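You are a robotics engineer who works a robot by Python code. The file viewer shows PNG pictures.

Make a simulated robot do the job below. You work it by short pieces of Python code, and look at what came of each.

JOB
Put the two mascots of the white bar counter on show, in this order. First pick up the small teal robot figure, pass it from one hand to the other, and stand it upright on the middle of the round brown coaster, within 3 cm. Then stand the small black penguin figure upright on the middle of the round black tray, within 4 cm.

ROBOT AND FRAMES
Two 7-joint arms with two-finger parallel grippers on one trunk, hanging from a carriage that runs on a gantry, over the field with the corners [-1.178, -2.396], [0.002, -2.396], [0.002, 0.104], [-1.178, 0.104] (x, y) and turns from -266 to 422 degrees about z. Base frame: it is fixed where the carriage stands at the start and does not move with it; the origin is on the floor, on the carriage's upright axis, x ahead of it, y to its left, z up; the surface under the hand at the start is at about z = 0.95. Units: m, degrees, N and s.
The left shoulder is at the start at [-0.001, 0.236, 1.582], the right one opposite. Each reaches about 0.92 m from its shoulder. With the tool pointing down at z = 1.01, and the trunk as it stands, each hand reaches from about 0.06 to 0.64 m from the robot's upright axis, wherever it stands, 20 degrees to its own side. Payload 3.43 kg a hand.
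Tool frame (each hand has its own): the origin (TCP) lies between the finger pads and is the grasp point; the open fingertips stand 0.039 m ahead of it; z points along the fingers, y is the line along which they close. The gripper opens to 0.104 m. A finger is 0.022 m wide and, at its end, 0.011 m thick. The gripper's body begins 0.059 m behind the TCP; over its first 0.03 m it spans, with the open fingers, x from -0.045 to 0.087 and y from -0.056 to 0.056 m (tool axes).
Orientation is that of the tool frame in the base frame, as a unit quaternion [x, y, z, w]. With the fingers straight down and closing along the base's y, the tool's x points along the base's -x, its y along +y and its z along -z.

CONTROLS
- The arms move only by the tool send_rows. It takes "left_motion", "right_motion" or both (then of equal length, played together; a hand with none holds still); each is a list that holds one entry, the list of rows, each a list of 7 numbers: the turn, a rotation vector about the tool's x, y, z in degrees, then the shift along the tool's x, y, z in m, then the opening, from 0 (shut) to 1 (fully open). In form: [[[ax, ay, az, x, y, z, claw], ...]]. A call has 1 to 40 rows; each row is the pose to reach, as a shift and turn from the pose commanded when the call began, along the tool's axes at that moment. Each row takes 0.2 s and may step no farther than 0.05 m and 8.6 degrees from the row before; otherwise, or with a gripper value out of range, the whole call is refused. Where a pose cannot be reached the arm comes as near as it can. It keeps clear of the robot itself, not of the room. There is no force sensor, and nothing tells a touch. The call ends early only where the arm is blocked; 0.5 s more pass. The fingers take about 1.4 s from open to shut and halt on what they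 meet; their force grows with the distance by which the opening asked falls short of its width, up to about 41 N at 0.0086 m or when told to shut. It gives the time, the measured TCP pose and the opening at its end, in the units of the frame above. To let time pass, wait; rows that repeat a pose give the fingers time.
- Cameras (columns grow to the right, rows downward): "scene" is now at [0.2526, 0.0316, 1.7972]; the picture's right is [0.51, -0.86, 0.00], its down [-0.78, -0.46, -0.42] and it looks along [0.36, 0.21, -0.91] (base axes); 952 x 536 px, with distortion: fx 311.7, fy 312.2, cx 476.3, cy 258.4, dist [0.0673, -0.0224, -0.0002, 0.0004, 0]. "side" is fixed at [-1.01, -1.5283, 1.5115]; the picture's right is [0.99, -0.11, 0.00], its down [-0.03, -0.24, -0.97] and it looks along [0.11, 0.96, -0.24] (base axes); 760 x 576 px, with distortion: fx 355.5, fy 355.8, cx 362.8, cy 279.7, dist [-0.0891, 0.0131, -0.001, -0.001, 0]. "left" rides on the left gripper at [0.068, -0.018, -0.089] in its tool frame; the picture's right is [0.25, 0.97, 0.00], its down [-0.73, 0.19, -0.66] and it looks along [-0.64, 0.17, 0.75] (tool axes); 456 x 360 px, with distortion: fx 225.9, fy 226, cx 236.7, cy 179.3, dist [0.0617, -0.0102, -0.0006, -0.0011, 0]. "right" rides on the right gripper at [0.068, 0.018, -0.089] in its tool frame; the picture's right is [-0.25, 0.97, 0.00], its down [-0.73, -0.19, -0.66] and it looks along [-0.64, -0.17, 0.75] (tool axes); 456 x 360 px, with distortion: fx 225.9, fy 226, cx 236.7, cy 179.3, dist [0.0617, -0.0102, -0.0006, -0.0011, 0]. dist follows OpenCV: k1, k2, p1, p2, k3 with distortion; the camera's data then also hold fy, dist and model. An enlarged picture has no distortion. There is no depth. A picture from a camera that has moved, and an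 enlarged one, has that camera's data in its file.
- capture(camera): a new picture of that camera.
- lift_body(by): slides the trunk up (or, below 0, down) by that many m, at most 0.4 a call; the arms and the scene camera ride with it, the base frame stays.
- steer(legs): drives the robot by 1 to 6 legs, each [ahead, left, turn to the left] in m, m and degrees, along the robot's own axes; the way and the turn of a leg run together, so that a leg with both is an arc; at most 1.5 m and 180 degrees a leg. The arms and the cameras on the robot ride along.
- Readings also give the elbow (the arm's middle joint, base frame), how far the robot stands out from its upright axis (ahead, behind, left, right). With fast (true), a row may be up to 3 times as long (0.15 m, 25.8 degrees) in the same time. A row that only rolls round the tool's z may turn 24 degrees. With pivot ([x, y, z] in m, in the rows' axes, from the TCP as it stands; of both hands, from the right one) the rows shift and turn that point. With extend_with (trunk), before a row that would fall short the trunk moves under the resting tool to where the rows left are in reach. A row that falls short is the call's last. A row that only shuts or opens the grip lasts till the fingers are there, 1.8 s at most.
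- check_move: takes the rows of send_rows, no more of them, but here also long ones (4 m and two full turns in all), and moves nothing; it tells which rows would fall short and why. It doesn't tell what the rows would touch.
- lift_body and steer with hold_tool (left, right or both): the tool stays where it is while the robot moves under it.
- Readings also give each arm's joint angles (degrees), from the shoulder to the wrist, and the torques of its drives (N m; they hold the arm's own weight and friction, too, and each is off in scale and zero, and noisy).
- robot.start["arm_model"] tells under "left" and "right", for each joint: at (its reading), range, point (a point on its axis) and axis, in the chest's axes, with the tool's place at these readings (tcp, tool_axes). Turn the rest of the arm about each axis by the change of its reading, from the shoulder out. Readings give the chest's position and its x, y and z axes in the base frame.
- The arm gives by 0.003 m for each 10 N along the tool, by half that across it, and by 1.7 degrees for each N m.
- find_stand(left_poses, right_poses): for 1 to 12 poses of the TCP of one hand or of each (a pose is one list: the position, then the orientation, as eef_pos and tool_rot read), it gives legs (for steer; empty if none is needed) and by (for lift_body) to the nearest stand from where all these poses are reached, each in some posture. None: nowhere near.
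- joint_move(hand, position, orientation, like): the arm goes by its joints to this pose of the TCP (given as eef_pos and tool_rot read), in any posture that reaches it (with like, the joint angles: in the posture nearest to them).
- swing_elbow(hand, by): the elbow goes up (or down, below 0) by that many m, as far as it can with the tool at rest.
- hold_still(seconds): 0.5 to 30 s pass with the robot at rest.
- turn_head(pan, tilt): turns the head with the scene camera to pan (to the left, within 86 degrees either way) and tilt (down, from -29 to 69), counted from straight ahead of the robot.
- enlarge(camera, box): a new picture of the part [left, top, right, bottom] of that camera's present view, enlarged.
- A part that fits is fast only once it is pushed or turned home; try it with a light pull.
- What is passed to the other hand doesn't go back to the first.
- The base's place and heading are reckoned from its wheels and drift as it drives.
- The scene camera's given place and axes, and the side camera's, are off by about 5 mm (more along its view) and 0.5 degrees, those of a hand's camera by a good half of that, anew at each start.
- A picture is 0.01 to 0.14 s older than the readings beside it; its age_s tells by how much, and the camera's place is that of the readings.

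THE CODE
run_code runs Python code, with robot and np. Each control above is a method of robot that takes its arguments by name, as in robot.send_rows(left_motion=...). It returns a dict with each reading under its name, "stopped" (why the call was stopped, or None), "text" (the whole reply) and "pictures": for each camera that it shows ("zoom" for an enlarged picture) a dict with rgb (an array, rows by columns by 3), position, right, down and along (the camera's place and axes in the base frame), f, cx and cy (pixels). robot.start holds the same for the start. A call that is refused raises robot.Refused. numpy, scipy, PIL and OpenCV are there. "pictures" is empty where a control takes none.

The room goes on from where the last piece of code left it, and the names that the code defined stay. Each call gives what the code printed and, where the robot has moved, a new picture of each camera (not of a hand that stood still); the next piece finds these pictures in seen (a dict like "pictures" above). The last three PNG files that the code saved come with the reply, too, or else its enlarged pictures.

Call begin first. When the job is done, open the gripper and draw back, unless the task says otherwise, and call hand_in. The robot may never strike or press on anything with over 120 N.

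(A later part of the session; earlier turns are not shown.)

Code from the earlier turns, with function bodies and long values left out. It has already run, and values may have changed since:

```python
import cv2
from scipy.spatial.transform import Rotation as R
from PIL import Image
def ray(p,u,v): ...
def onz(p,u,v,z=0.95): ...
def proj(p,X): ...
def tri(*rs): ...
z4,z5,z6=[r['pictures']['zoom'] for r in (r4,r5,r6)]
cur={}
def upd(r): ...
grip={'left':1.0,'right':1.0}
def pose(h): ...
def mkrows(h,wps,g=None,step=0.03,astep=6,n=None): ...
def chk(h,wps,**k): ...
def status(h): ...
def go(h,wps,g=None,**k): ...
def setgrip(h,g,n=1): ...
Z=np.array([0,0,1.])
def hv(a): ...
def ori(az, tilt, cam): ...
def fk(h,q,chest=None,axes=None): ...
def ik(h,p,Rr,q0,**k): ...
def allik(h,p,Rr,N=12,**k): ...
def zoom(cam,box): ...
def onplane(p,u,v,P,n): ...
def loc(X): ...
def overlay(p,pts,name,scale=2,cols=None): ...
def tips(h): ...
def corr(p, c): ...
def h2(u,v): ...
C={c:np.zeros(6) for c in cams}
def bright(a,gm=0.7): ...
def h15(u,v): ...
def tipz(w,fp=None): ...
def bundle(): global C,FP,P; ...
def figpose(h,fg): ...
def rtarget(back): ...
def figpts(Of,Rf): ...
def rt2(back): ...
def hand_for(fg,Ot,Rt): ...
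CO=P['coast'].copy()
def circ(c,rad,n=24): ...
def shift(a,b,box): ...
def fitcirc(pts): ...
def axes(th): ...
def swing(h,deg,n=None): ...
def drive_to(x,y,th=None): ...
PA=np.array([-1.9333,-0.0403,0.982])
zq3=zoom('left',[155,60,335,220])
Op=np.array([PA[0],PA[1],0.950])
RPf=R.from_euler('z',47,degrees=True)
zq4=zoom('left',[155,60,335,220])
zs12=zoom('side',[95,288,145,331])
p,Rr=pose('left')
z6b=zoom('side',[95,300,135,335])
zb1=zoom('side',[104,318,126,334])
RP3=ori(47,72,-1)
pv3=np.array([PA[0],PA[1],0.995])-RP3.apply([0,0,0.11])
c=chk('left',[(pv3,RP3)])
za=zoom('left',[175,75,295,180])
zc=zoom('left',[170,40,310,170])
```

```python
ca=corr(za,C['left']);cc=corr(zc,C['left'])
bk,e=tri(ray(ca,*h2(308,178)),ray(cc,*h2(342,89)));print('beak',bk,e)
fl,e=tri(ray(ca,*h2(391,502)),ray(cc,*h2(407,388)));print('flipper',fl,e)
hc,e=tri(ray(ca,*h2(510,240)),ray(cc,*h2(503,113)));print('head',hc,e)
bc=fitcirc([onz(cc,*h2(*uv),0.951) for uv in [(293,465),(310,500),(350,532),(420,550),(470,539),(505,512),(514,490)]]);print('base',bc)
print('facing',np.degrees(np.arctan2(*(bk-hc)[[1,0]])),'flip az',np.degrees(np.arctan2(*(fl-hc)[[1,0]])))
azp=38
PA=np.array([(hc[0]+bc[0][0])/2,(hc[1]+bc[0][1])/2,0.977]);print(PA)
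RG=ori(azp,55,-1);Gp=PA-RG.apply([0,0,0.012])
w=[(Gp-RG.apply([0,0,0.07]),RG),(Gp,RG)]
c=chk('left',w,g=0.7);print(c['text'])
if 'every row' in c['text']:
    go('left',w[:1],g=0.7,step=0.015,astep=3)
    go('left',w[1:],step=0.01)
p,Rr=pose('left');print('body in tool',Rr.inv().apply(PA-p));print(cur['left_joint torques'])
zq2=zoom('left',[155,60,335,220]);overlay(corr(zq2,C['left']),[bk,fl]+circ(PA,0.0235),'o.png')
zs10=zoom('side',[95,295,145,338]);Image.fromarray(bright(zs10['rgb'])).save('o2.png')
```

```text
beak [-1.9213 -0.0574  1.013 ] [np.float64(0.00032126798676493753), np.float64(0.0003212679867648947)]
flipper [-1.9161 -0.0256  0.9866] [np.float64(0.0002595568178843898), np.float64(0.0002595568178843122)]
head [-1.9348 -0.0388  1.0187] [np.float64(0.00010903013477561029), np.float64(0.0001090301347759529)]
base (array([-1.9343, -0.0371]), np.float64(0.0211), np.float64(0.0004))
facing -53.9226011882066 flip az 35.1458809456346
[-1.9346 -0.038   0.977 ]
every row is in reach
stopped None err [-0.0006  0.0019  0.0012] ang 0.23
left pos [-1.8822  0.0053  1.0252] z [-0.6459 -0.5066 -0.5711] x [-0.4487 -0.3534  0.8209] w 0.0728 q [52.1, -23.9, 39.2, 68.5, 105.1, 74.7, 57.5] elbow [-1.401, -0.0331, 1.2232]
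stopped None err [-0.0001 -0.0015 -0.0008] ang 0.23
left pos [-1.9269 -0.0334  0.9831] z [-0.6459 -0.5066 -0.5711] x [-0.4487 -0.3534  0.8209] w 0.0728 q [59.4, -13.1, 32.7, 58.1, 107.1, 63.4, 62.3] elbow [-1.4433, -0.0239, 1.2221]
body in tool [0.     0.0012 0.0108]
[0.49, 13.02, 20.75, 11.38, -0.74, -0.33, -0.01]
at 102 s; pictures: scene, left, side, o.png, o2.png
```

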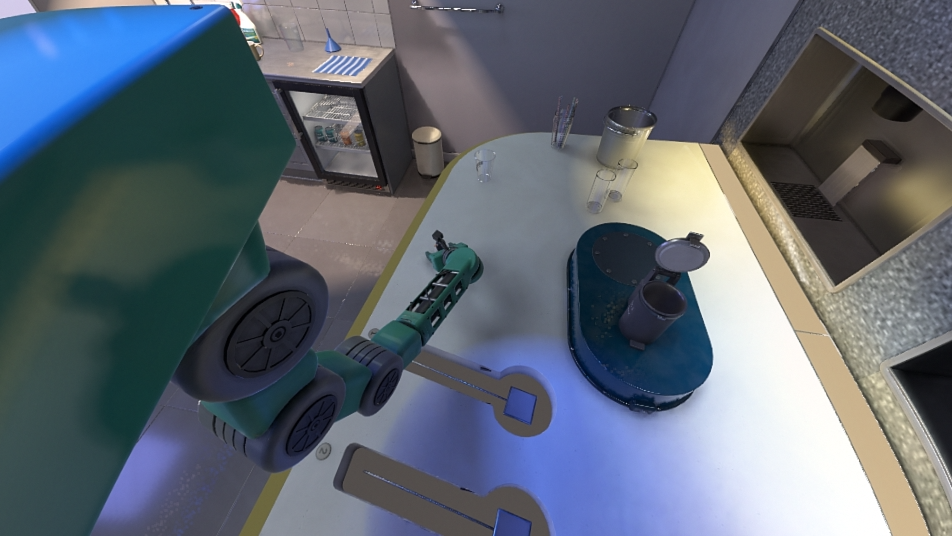

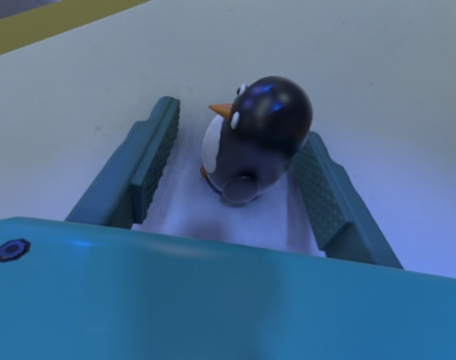

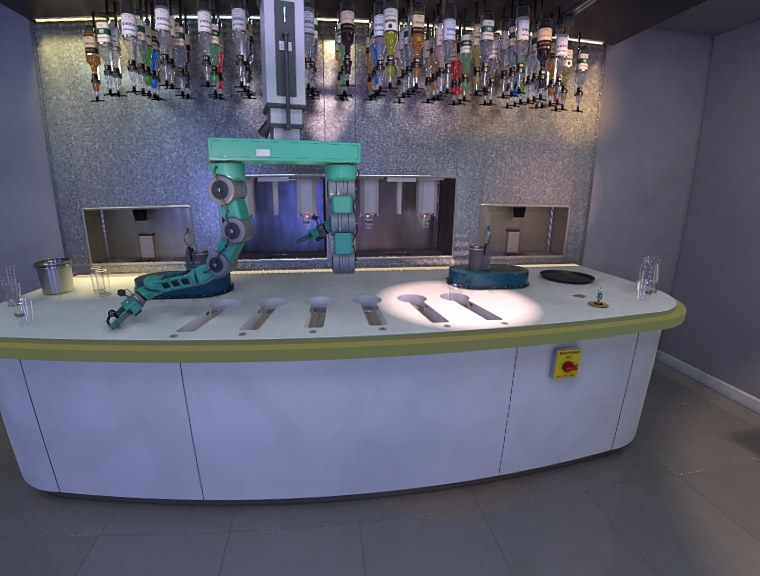

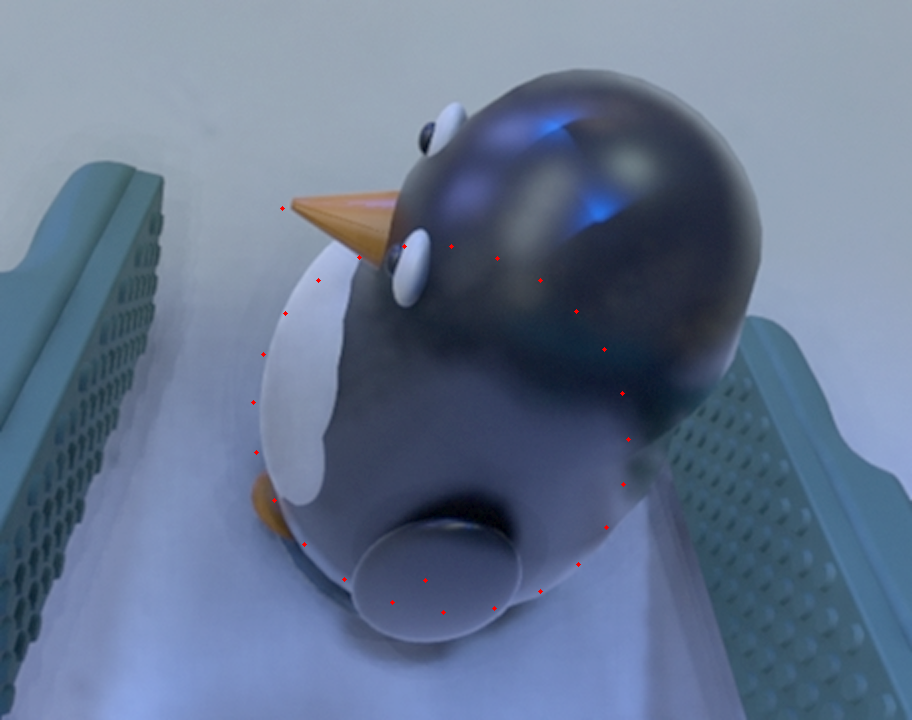

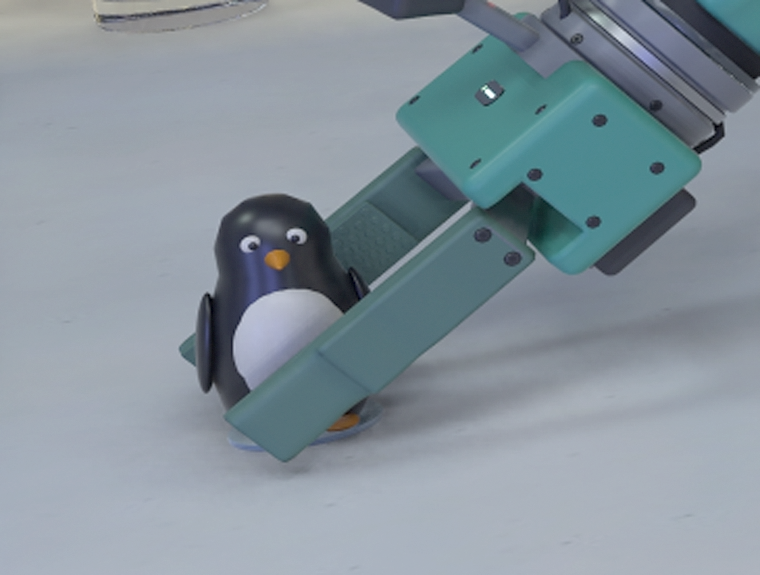

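```python
dy=0.0018
r=upd(robot.send_rows(left_motion=[[[0,0,0,0,dy,0,g_] for g_ in (0.7,0.55,0.47,0.4,0.0,0.0)]]));grip['left']=0.0
status('left')
p,Rr=pose('left');Op=np.array([PA[0],PA[1],0.950]);RPf=R.from_euler('z',36,degrees=True)
penL=(Rr.inv().apply(Op-p),Rr.inv()*RPf)
ims=[];zref=zoom('side',[95,300,135,335]);zlref=zoom('left',[155,60,335,220]);ims.append(zref['rgb'][130:470,220:520])
print(0,cur['left_eef_pos'],cur['left_width'],cur['left_joint torques'])
for i in range(3):
    p,Rr=pose('left');u=Rr.inv().apply([0,0,0.002]).tolist()
    r=upd(robot.send_rows(left_motion=[[[0,0,0,*(np.array(u)/2).tolist(),0.0],[0,0,0,*u,0.0]]]))
    zz=zoom('side',[95,300,135,335]);ims.append(zz['rgb'][130:470,220:520])
    print(i+1,cur['left_eef_pos'],cur['left_width'],cur['left_joint torques'],'head shift',shift(zref,zz,(285,175,400,270)))
Image.fromarray(bright(np.hstack(ims))).save('o2.png')
zq4=zoom('left',[155,60,335,220]);Image.fromarray(bright(np.hstack([zlref['rgb'],zq4['rgb']]))).save('o.png')
```

```text
left pos [-1.926  -0.0327  0.9837] z [-0.6383 -0.5079 -0.5785] x [-0.4571 -0.3545  0.8157] w 0.0457 q [59.3, -13.0, 33.0, 58.0, 107.7, 63.8, 61.4] elbow [-1.4471, -0.0236, 1.2249]
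0 [-1.926, -0.0327, 0.9837] 0.0457 [1.27, 13.64, 22.26, 12.47, -0.86, -0.67, -0.04]
1 [-1.9272, -0.032, 0.9857] 0.0457 [1.14, 13.53, 22.03, 11.99, -0.8, -0.47, -0.04] head shift (-2, -6, 0.993)
2 [-1.9268, -0.032, 0.9863] 0.0457 [1.19, 13.42, 22.05, 12.05, -0.83, -0.49, -0.05] head shift (-3, -12, 0.993)
3 [-1.9265, -0.0318, 0.9898] 0.0457 [0.91, 12.83, 22.02, 12.52, -0.78, -0.5, -0.13] head shift (-4, -20, 0.992)
at 107 s; pictures: scene, left, side, o2.png, o.png
```

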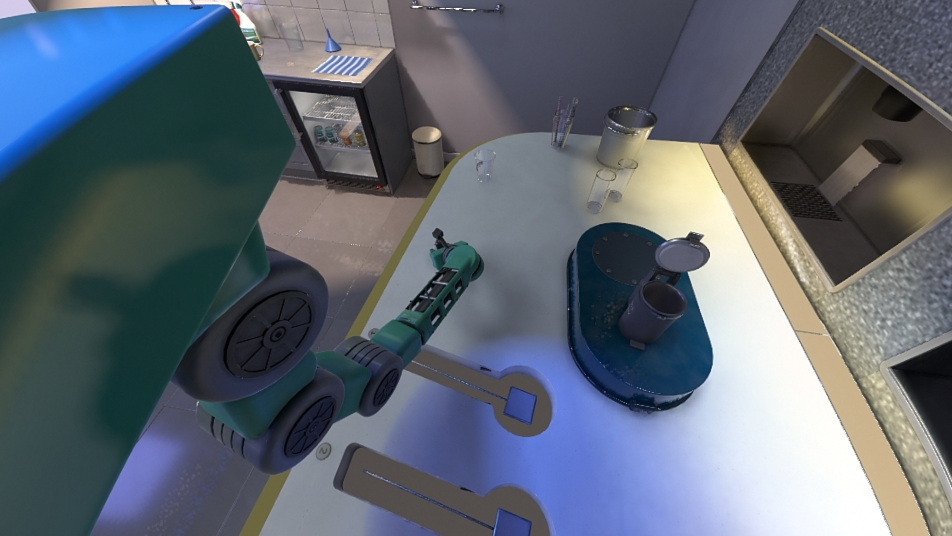

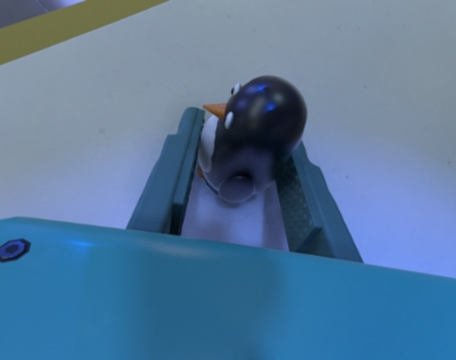

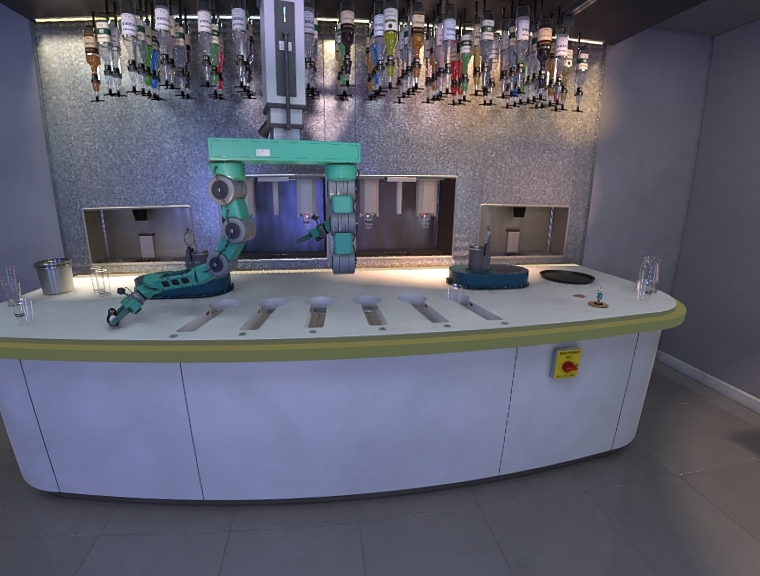

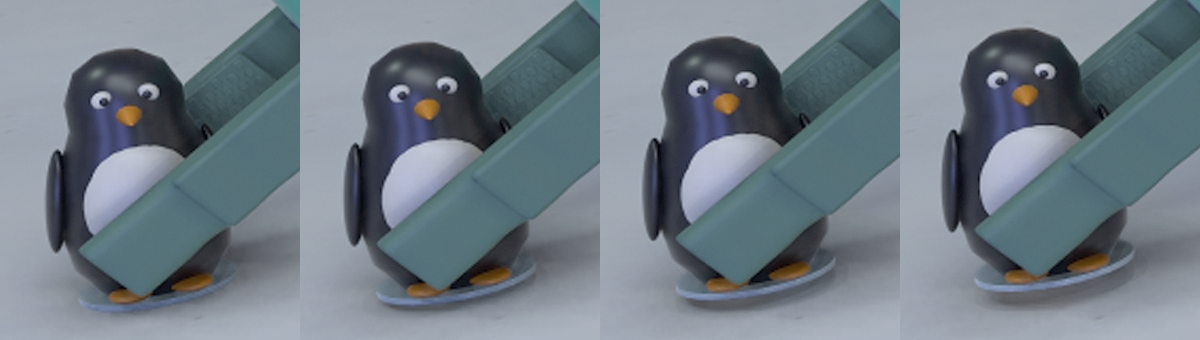

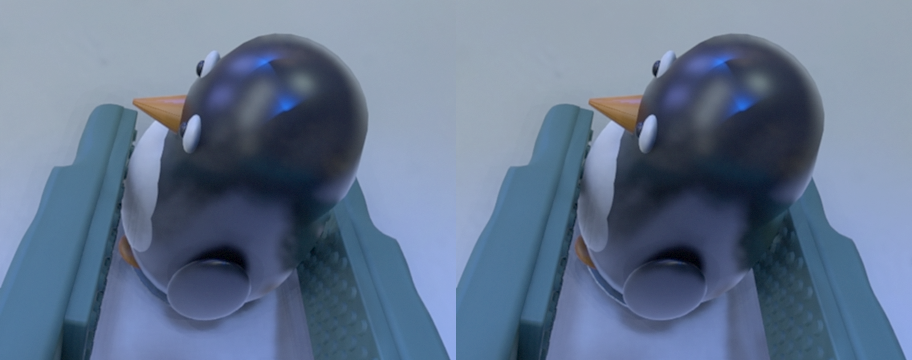

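```python
def slip(tag=''):
    z=zoom('left',[155,60,335,220])
    a=cv2.cvtColor(zlref['rgb'],cv2.COLOR_RGB2HSV);b=cv2.cvtColor(z['rgb'],cv2.COLOR_RGB2HSV)
    def beak(im):
        r_=im.astype(int);m=(r_[...,0]>r_[...,2]*1.25+5);m[:60]=0;m[170:]=0;m[:,:100]=0;m[:,260:]=0
        ys,xs=np.nonzero(m);return (round(xs.mean(),1),round(ys.mean(),1),len(xs)) if len(xs) else None
    print(tag,'w',cur['left_width'],'beak',beak(zlref['rgb']),beak(z['rgb']))
    Image.fromarray(bright(np.hstack([zlref['rgb'],z['rgb']]))).save('slip.png');return z
p,Rr=pose('left')
go('left',[(p+[0,0,0.012],None)],step=0.003);slip('lift')
upd(robot.hold_still(seconds=4));slip('wait')
p,Rr=pose('left')
go('left',[(p+[0.04,0.03,0],None),(p+[0.08,0.06,0.0],None)],step=0.012);slip('move')
zs12=zoom('side',[100,290,160,338]);Image.fromarray(bright(zs12['rgb'])).save('o2.png')
```

```text
stopped None err [ 0.0015 -0.0003  0.0001] ang None
left pos [-1.925  -0.0321  1.0019] z [-0.6391 -0.5064 -0.5789] x [-0.457  -0.3555  0.8154] w 0.0457 q [59.2, -14.9, 35.0, 60.4, 108.5, 65.8, 58.4] elbow [-1.4384, -0.0254, 1.2241]
lift w 0.0457 beak (np.float64(163.1), np.float64(109.8), 1062) (np.float64(163.0), np.float64(109.8), 1051)
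wait w 0.0457 beak (np.float64(163.1), np.float64(109.8), 1062) (np.float64(163.1), np.float64(109.9), 1054)
stopped None err [-0.0014 -0.0005 -0.0018] ang None
left pos [-1.8466  0.0273  1.0001] z [-0.6404 -0.507  -0.5769] x [-0.4548 -0.3549  0.8168] w 0.0457 q [46.5, -25.8, 37.1, 68.9, 102.3, 78.1, 62.7] elbow [-1.3881, -0.0373, 1.2251]
move w 0.0457 beak (np.float64(163.1), np.float64(109.8), 1062) (np.float64(163.2), np.float64(110.3), 944)
at 115 s; pictures: scene, left, side, slip.png, o2.png
```

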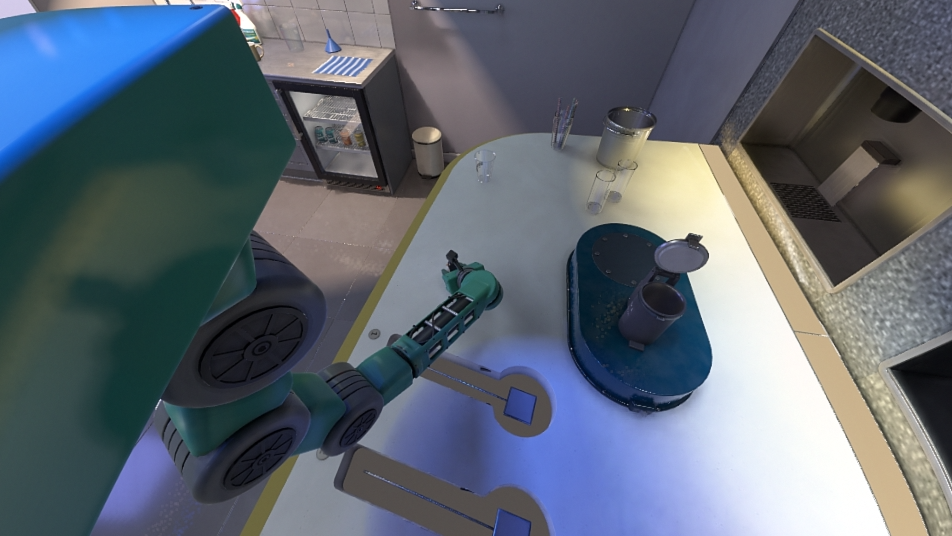

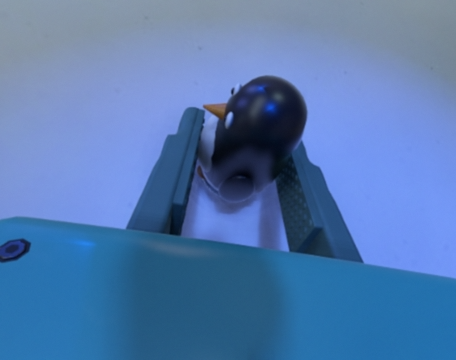

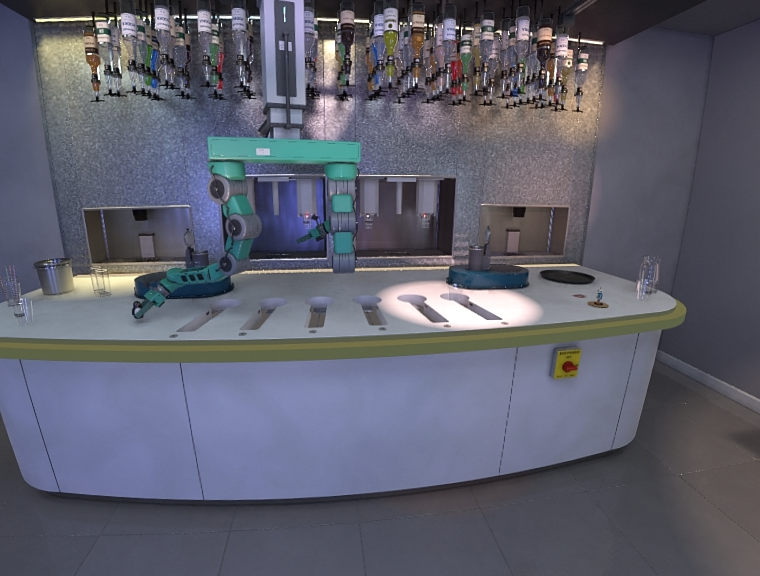

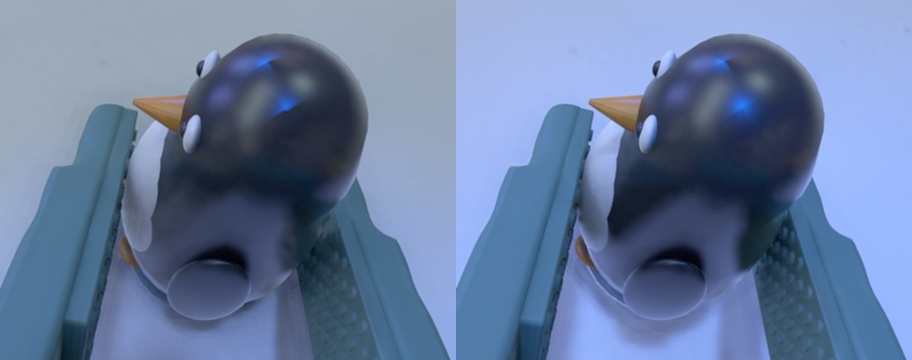

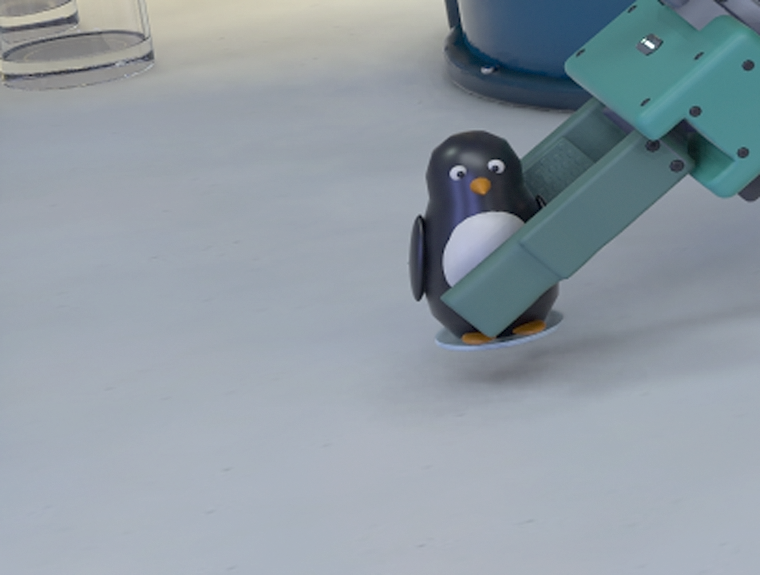

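```python
p,Rr=pose('left')
w=[(p+[0,0,0.06],None),(np.array([-1.77,0.03,1.10]),ori(30,55,-1))]
c=chk('left',w);print(c['text'])
if 'every row' in c['text']: go('left',w,step=0.01,astep=2)
slip('raised')
r=upd(robot.lift_body(by=0.07));print(r['stopped'],cur['chest position']);status('left');slip('trunk')
for th in (-15,-25,-35):
  for zc in (1.58,1.52):
    for az in (240,255):
        q,e=ik('left',np.array([0.612,0.585,0.985]),ori(az,55,-1),np.array(cur['left_joint angles']),chest=[-0.01,0.05,zc],axes=axes(th))
        print(th,zc,az,q.round(),round(e,2))
```

```text
every row is in reach
stopped None err [ 0.0004  0.0002 -0.0007] ang 0.45
left pos [-1.7696  0.0302  1.0993] z [-0.7096 -0.4047 -0.5767] x [-0.4969 -0.2929  0.8169] w 0.0457 q [40.8, -50.4, 45.3, 96.1, 104.2, 83.0, 50.5] elbow [-1.3055, -0.1013, 1.2563]
raised w 0.0457 beak (np.float64(163.1), np.float64(109.8), 1062) (np.float64(163.7), np.float64(109.9), 974)
None [-1.1628, 0.018, 1.5864]
left pos [-1.77    0.0304  1.1711] z [-0.709  -0.4063 -0.5764] x [-0.497  -0.2919  0.8172] w 0.0457 q [40.8, -53.2, 49.6, 94.5, 104.2, 83.1, 50.6] elbow [-1.3093, -0.0978, 1.3251]
trunk w 0.0457 beak (np.float64(163.1), np.float64(109.8), 1062) (np.float64(163.6), np.float64(109.8), 983)
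-15 1.58 240 [ 33.  23.   7.  33. 102.  43.  78.] 0.0
-15 1.58 255 [ 30.  48. -13.  19.  93.  55.  95.] 0.48
-15 1.52 240 [ 33.  10.  21.  44. 113.  49.  60.] 0.0
-15 1.52 255 [ 30.  23.  13.  36. 103.  65.  71.] 0.0
-25 1.58 240 [ 46.  11.  15.  40. 107.  41.  71.] 0.0
-25 1.58 255 [43. 25.  6. 32. 99. 57. 82.] 0.0
-25 1.52 240 [ 46.   0.  27.  50. 116.  48.  56.] 0.0
-25 1.52 255 [ 43.  11.  21.  43. 105.  64.  67.] 0.0
-35 1.58 240 [ 60.   3.  20.  45. 111.  38.  66.] 0.0
-35 1.58 255 [ 56.  14.  14.  39. 102.  55.  77.] 0.0
-35 1.52 240 [ 60.  -6.  30.  54. 120.  45.  51.] 0.0
-35 1.52 255 [ 56.   3.  25.  48. 107.  62.  63.] 0.0
at 120 s; pictures: scene, right, left, side, slip.png
```

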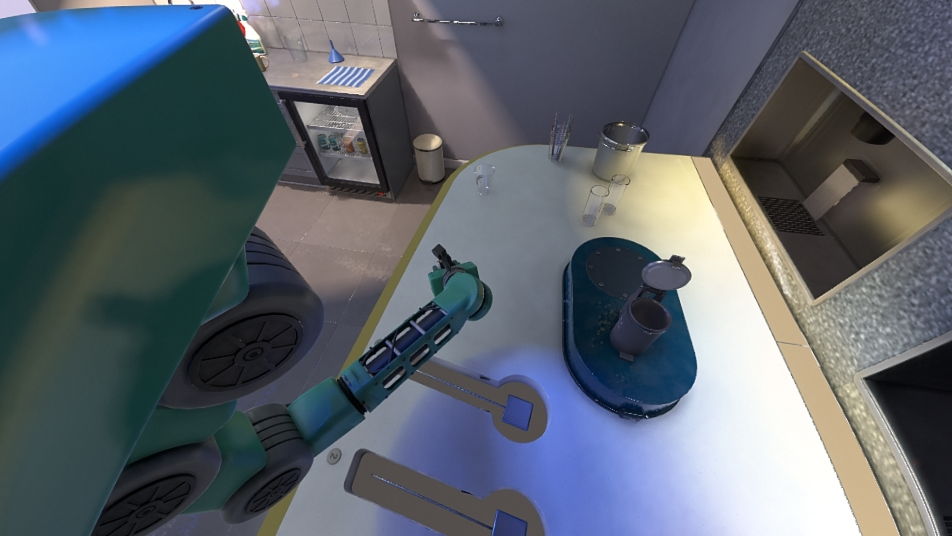

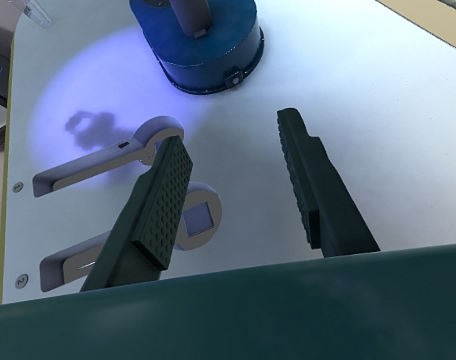

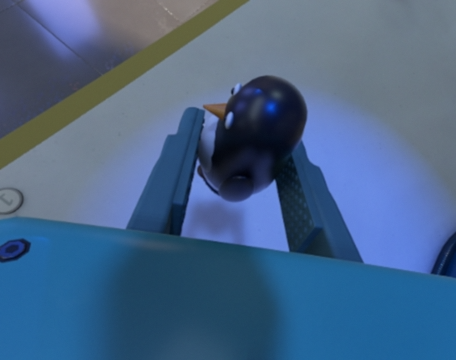

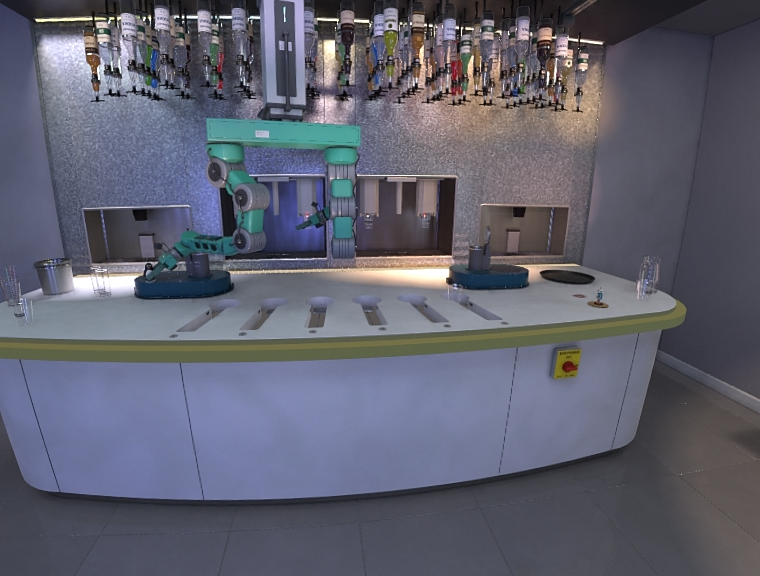

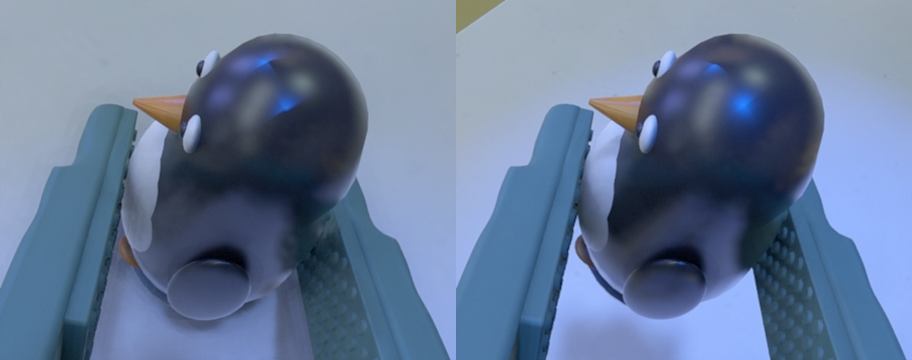

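```python
drive_to(-1.0,-0.12);slip('drive')
if cur['left_width']>0.044:
    r=upd(robot.steer(legs=[[0,0,-70]]));print(r['stopped'],cur['robot x, y, heading']);slip('turn1')
if cur['left_width']>0.044:
    r=upd(robot.steer(legs=[[0,0,-69]]));print(r['stopped'],cur['robot x, y, heading']);slip('turn2')
upd(robot.turn_head(pan=60,tilt=52));status('left');status('right')
```

```text
None [-1.0043, -0.1196, 104.7]
drive w 0.0457 beak (np.float64(163.1), np.float64(109.8), 1062) (np.float64(162.6), np.float64(95.3), 3433)
None [-1.0017, -0.1186, 34.3]
turn1 w 0.0457 beak (np.float64(163.1), np.float64(109.8), 1062) (np.float64(163.9), np.float64(109.7), 991)
None [-1.0043, -0.1204, -35.1]
turn2 w 0.0457 beak (np.float64(163.1), np.float64(109.8), 1062) (np.float64(167.6), np.float64(109.7), 1478)
left pos [-0.5353  0.2649  1.1705] z [ 0.2721  0.7713 -0.5754] x [0.1855 0.5447 0.8178] w 0.0457 q [40.8, -53.2, 49.6, 94.5, 104.2, 83.1, 50.5] elbow [-0.9684, 0.0614, 1.3239]
right pos [-0.7866 -0.4388  1.3322] z [ 0.8521  0.3013 -0.4281] x [0.4018 0.1476 0.9037] w 0.0541 q [13.2, -24.6, 2.6, 140.6, 88.9, -101.9, 156.6] elbow [-1.2011, -0.2417, 1.2747]
at 130 s; pictures: scene, right, left, side, slip.png
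```

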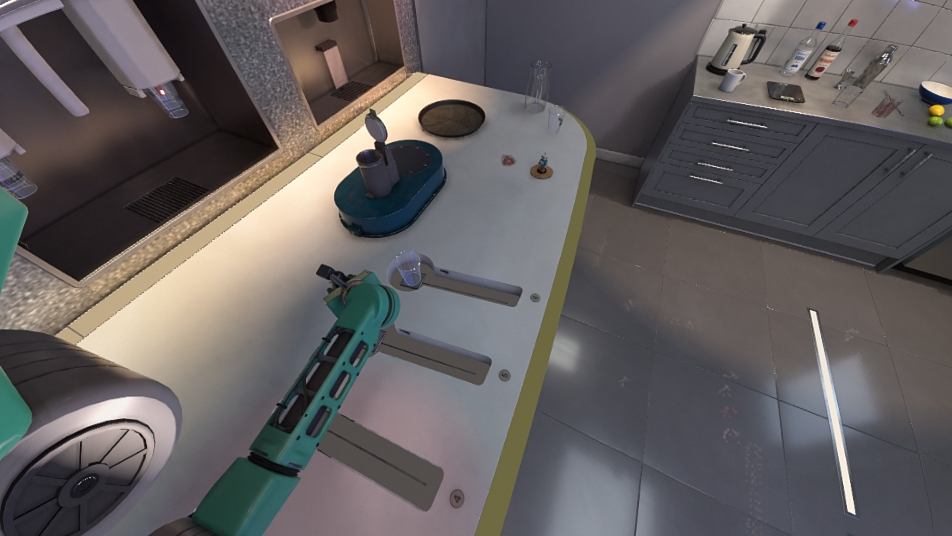

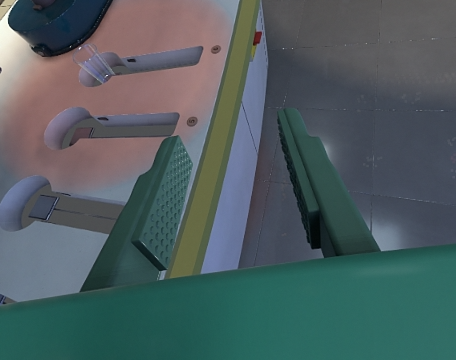

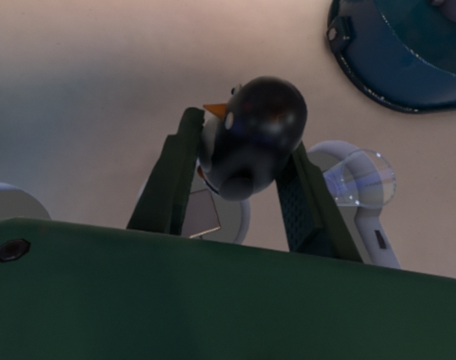

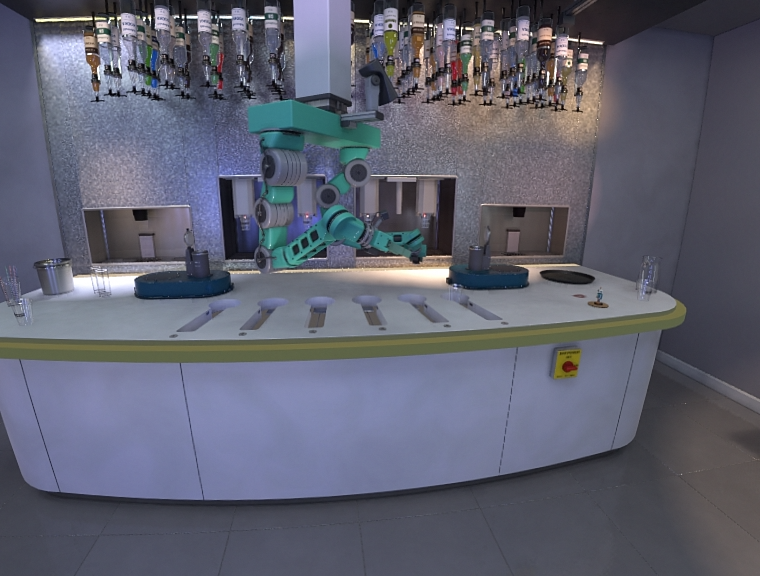

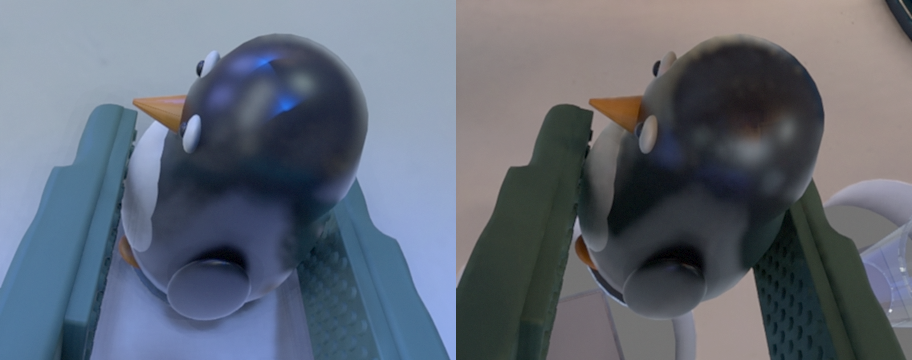

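```python
X,e=tri(ray(seen['scene'],405,260),ray(seen['left'],372,178));print('cup rim',X,e,'penguin bottom',figpose('left',penL)[0])
if X[2]<1.09:
    drive_to(-0.02,-0.14);slip('drive')
    if cur['left_width']>0.044:
        drive_to(-0.01,0.05);slip('drive2')
upd(robot.turn_head(pan=72,tilt=55));status('left');status('right')
```

```text
cup rim [-0.3097  0.2654  1.0215] [np.float64(0.0020571621316520204), np.float64(0.0020571621316520673)] penguin bottom [-0.5305  0.2739  1.1369]
None [-0.0188, -0.1348, -34.4]
drive w 0.0457 beak (np.float64(163.1), np.float64(109.8), 1062) (np.float64(177.4), np.float64(102.5), 1786)
None [-0.0085, 0.0483, -34.6]
drive2 w 0.0457 beak (np.float64(163.1), np.float64(109.8), 1062) (np.float64(159.6), np.float64(93.8), 7343)
left pos [0.4567 0.4436 1.1709] z [ 0.265   0.7745 -0.5744] x [0.1801 0.5455 0.8186] w 0.0457 q [40.8, -53.2, 49.6, 94.5, 104.2, 83.1, 50.5] elbow [0.0258, 0.2354, 1.3245]
right pos [ 0.2136 -0.2638  1.3324] z [ 0.8484  0.3128 -0.4269] x [0.3992 0.1514 0.9043] w 0.0541 q [13.2, -24.6, 2.6, 140.6, 88.9, -101.9, 156.6] elbow [-0.2023, -0.0727, 1.274]
at 138 s; pictures: scene, right, left, side, slip.png
```

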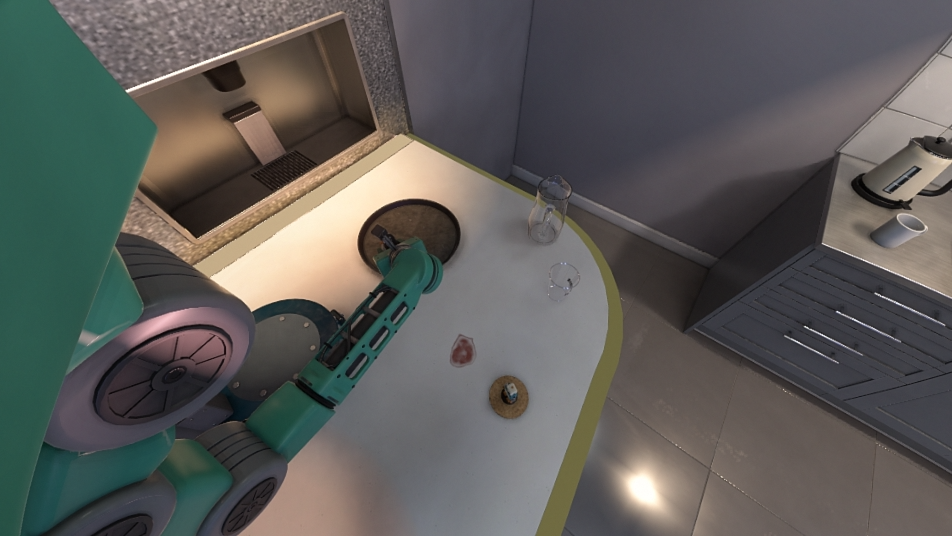

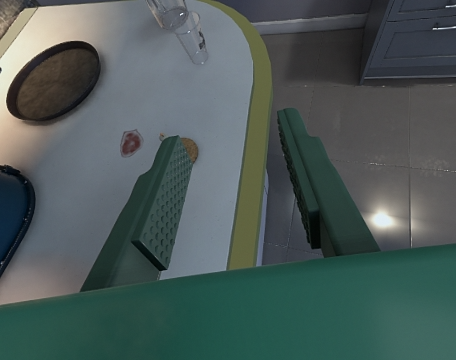

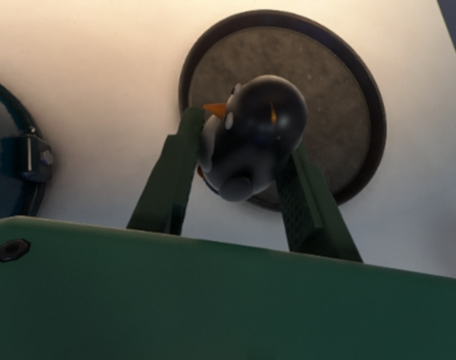

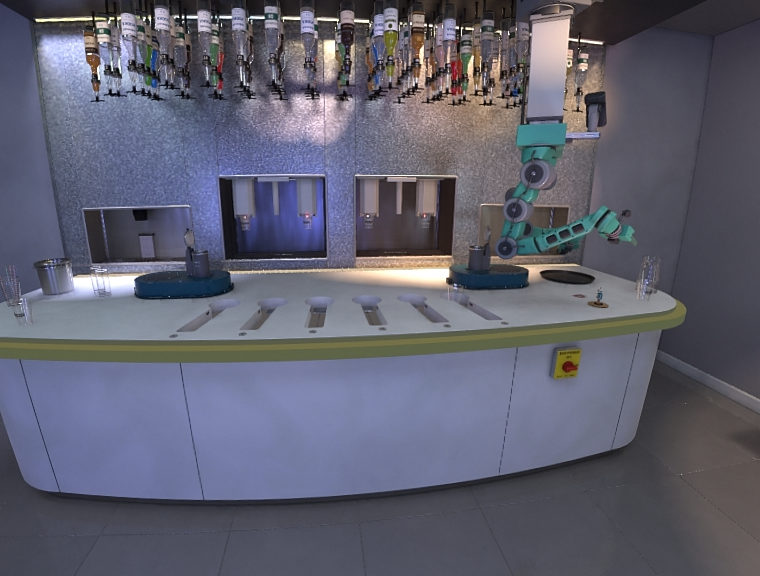

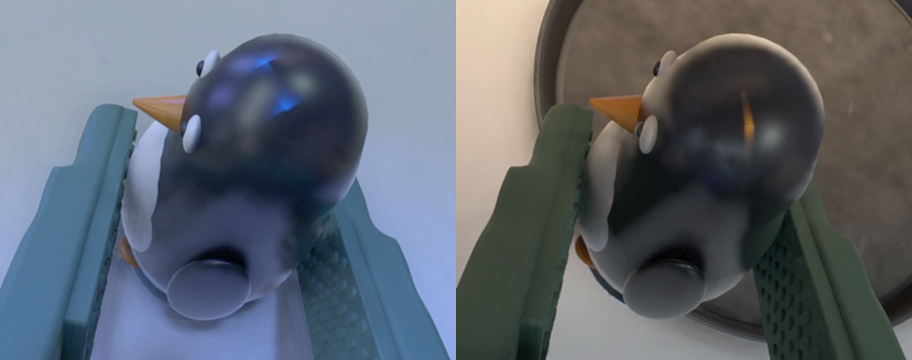

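```python
cL=corr(seen['left'],C['left']);cS=corr(seen['scene'],C['scene'])
rimL=[(179,90),(188,52),(215,23),(260,9),(310,19),(350,47),(376,85),(387,130),(378,170),(355,198),(270,211)]
for z in (0.97,0.975,0.98): print('L',z,fitcirc([onz(cL,*uv,z) for uv in rimL]))
print('S',fitcirc([onz(cS,*uv,0.975) for uv in [(358,238),(366,217),(388,203),(415,198),(445,207),(461,232),(455,254),(368,265)]]))
print('coaster now',onz(cS,508.5,397,0.955),CO)
TC=fitcirc([onz(cL,*uv,0.975) for uv in rimL])[0]
r=upd(robot.lift_body(by=-0.05));print(r['stopped'])
Rt=R.from_euler('z',248,degrees=True)
w1=hand_for(penL,[TC[0],TC[1],1.05],Rt);w2=hand_for(penL,[TC[0],TC[1],1.0],Rt)
c=chk('left',[w1,w2,hand_for(penL,[TC[0],TC[1],0.95],Rt)]);print(c['text'])
if 'every row' in c['text']: go('left',[w1,w2],step=0.012,astep=2)
Of,Rf=figpose('left',penL);print(Of,Rf.apply(Z),cur['left_joint torques'])
pl=robot.capture(camera='left')['pictures']['left'];overlay(corr(pl,C['left']),circ([*TC,0.975],0.174,48),'o.png')
u,v=proj(robot.capture(camera='right')['pictures']['right'],[*TC,0.99]);print(u,v)
zr10=zoom('right',[max(u-45,0),max(v-40,0),max(u-45,0)+90,max(v-40,0)+80]);overlay(corr(zr10,C['right']),circ([*TC,0.975],0.174,48)+circ(Of,0.021,12),'o2.png')
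zs13=zoom('side',[535,252,600,292]);Image.fromarray(bright(zs13['rgb'])).save('o3.png')
```

```text
L 0.97 (array([0.6142, 0.5878]), np.float64(0.1787), np.float64(0.002))
L 0.975 (array([0.6112, 0.585 ]), np.float64(0.1758), np.float64(0.002))
L 0.98 (array([0.6081, 0.5823]), np.float64(0.1729), np.float64(0.0019))
S (array([0.6135, 0.5916]), np.float64(0.1775), np.float64(0.0062))
coaster now [0.3937 0.0267 0.955 ] [0.3948 0.0261 0.9553]
None
every row is in reach
stopped None err [ 0.0005 -0.0017 -0.0002] ang 0.08
left pos [0.6072 0.5743 1.0335] z [ 0.2715  0.7699 -0.5776] x [0.1999 0.5419 0.8163] w 0.0457 q [55.3, -7.4, 34.8, 53.9, 111.6, 61.4, 55.0] elbow [0.2063, 0.2784, 1.2519]
[0.6117 0.5833 0.9998] [ 0.0004 -0.0013  1.    ] [0.83, 16.0, 23.44, 12.02, -0.77, -0.61, -0.11]
33.39258355607191 61.09718292145935
at 145 s; pictures: scene, right, left, side, o.png, o2.png, o3.png
```

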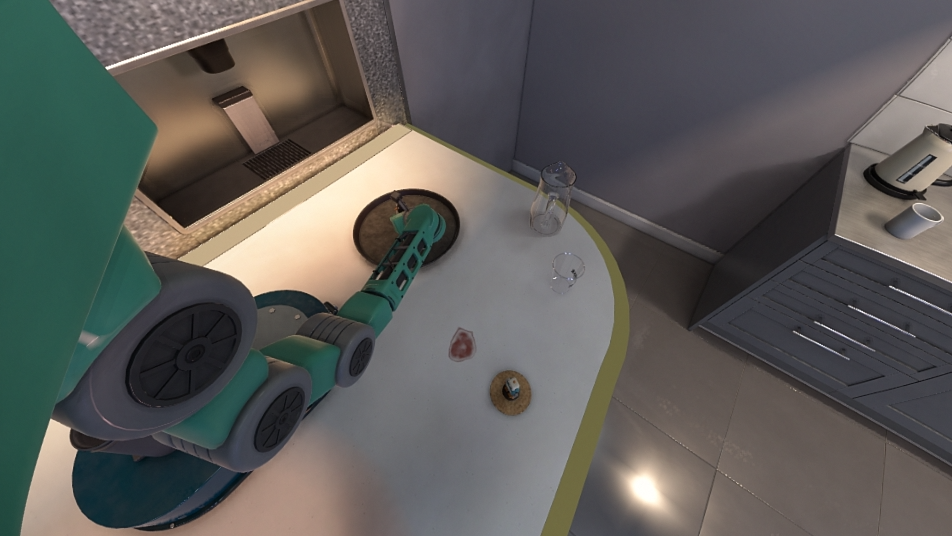

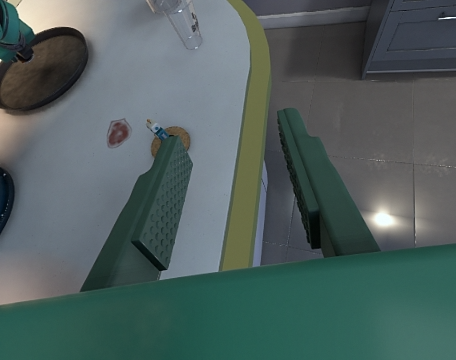

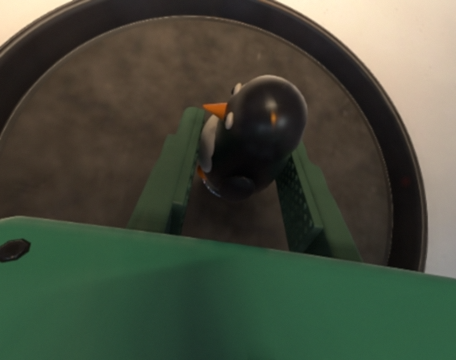

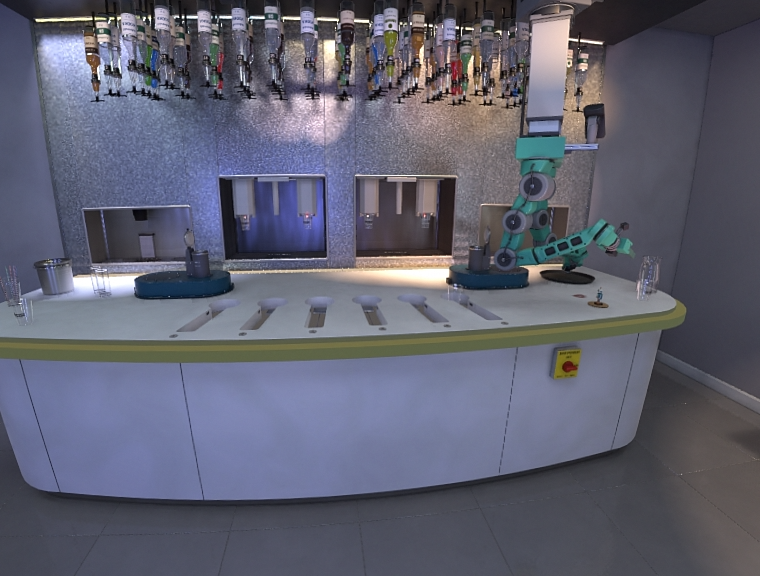

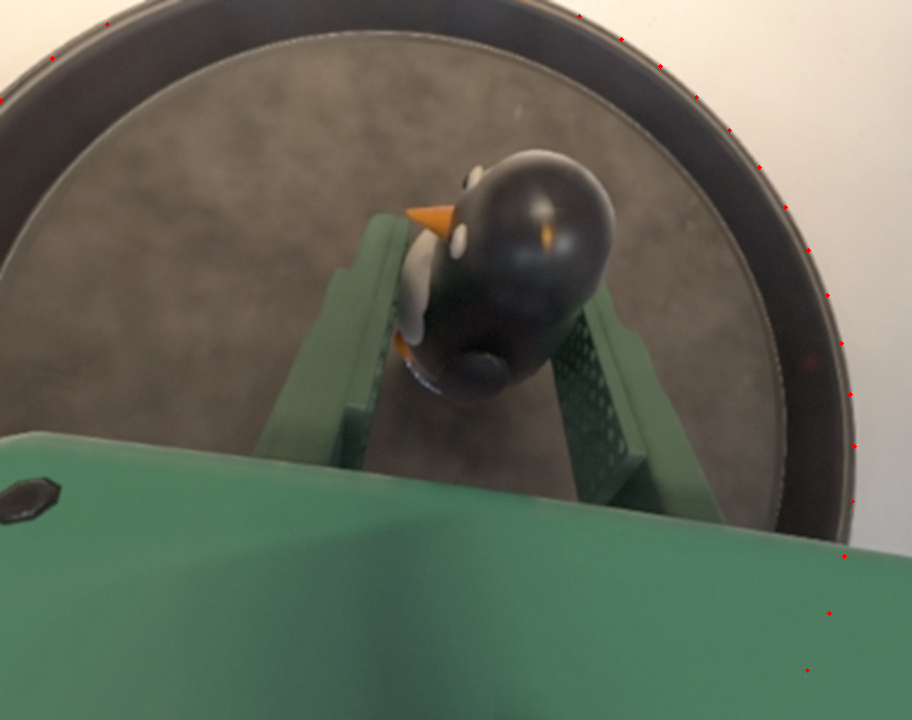

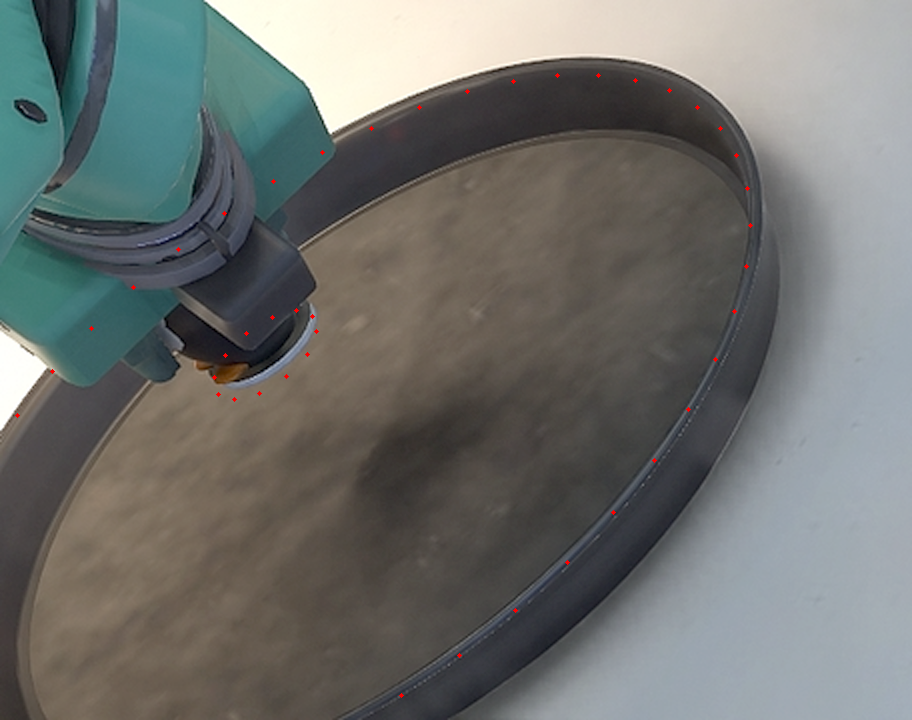

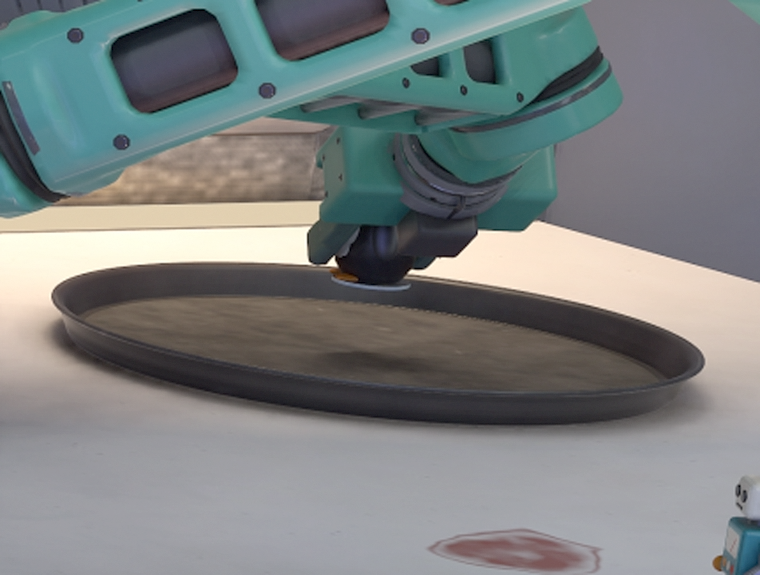

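```python
go('left',[hand_for(penL,[TC[0],TC[1],0.963],Rt)],step=0.006)
t0=np.array(cur['left_joint torques']);print(figpose('left',penL)[0],t0)
for i in range(8):
    p,Rr=pose('left');u=Rr.inv().apply([0,0,-0.0015]).tolist()
    r=upd(robot.send_rows(left_motion=[[[0,0,0,*u,0.0]]]))
    t=np.array(cur['left_joint torques']);print(i,figpose('left',penL)[0],(t-t0).round(2),cur['left_width'])
    if (t-t0)[1:4].sum()<-4.0: break
slip('down')
zr11=zoom('right',[0,30,80,100]);Image.fromarray(bright(cv2.resize(zr11['rgb'],None,fx=2,fy=2,interpolation=cv2.INTER_CUBIC))).save('o2.png')
zs13=zoom('side',[545,258,590,290]);Image.fromarray(bright(zs13['rgb'])).save('o3.png')
```

```text
stopped None err [-0.0002  0.0004  0.0001] ang 0.24
left pos [0.6065 0.5764 0.9968] z [ 0.2683  0.7704 -0.5783] x [0.2    0.5427 0.8157] w 0.0457 q [55.5, -3.1, 29.7, 49.2, 109.3, 57.4, 61.8] elbow [0.2157, 0.2841, 1.2483]
[0.6109 0.5855 0.9631] [ 1.24 16.16 23.33 12.26 -0.68 -0.46 -0.1 ]
0 [0.6105 0.5857 0.9601] [ 0.06  0.61 -0.97 -0.5  -0.14 -0.2   0.08] 0.0457
1 [0.611  0.5858 0.9594] [ 0.28  0.01 -0.09 -0.2  -0.02 -0.07 -0.01] 0.0457
2 [0.6109 0.5855 0.958 ] [-0.4  -0.03 -0.75  0.02 -0.16 -0.19  0.11] 0.0457
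3 [0.6098 0.5857 0.9553] [-0.31 -0.04 -0.68  0.14 -0.15 -0.21  0.09] 0.0457
4 [0.6112 0.5866 0.9542] [-0.05  1.1  -0.5  -0.43 -0.1  -0.2   0.09] 0.0457
5 [0.6109 0.5861 0.9529] [-0.11  0.83 -1.37 -1.   -0.11 -0.18  0.11] 0.0457
6 [0.6133 0.5861 0.9524] [-0.41 -2.47 -3.15 -1.95  0.35 -0.02 -0.02] 0.0457
down w 0.0457 beak (np.float64(163.1), np.float64(109.8), 1062) (np.float64(163.2), np.float64(99.3), 8931)
at 150 s; pictures: scene, left, side, slip.png, o2.png, o3.png
```

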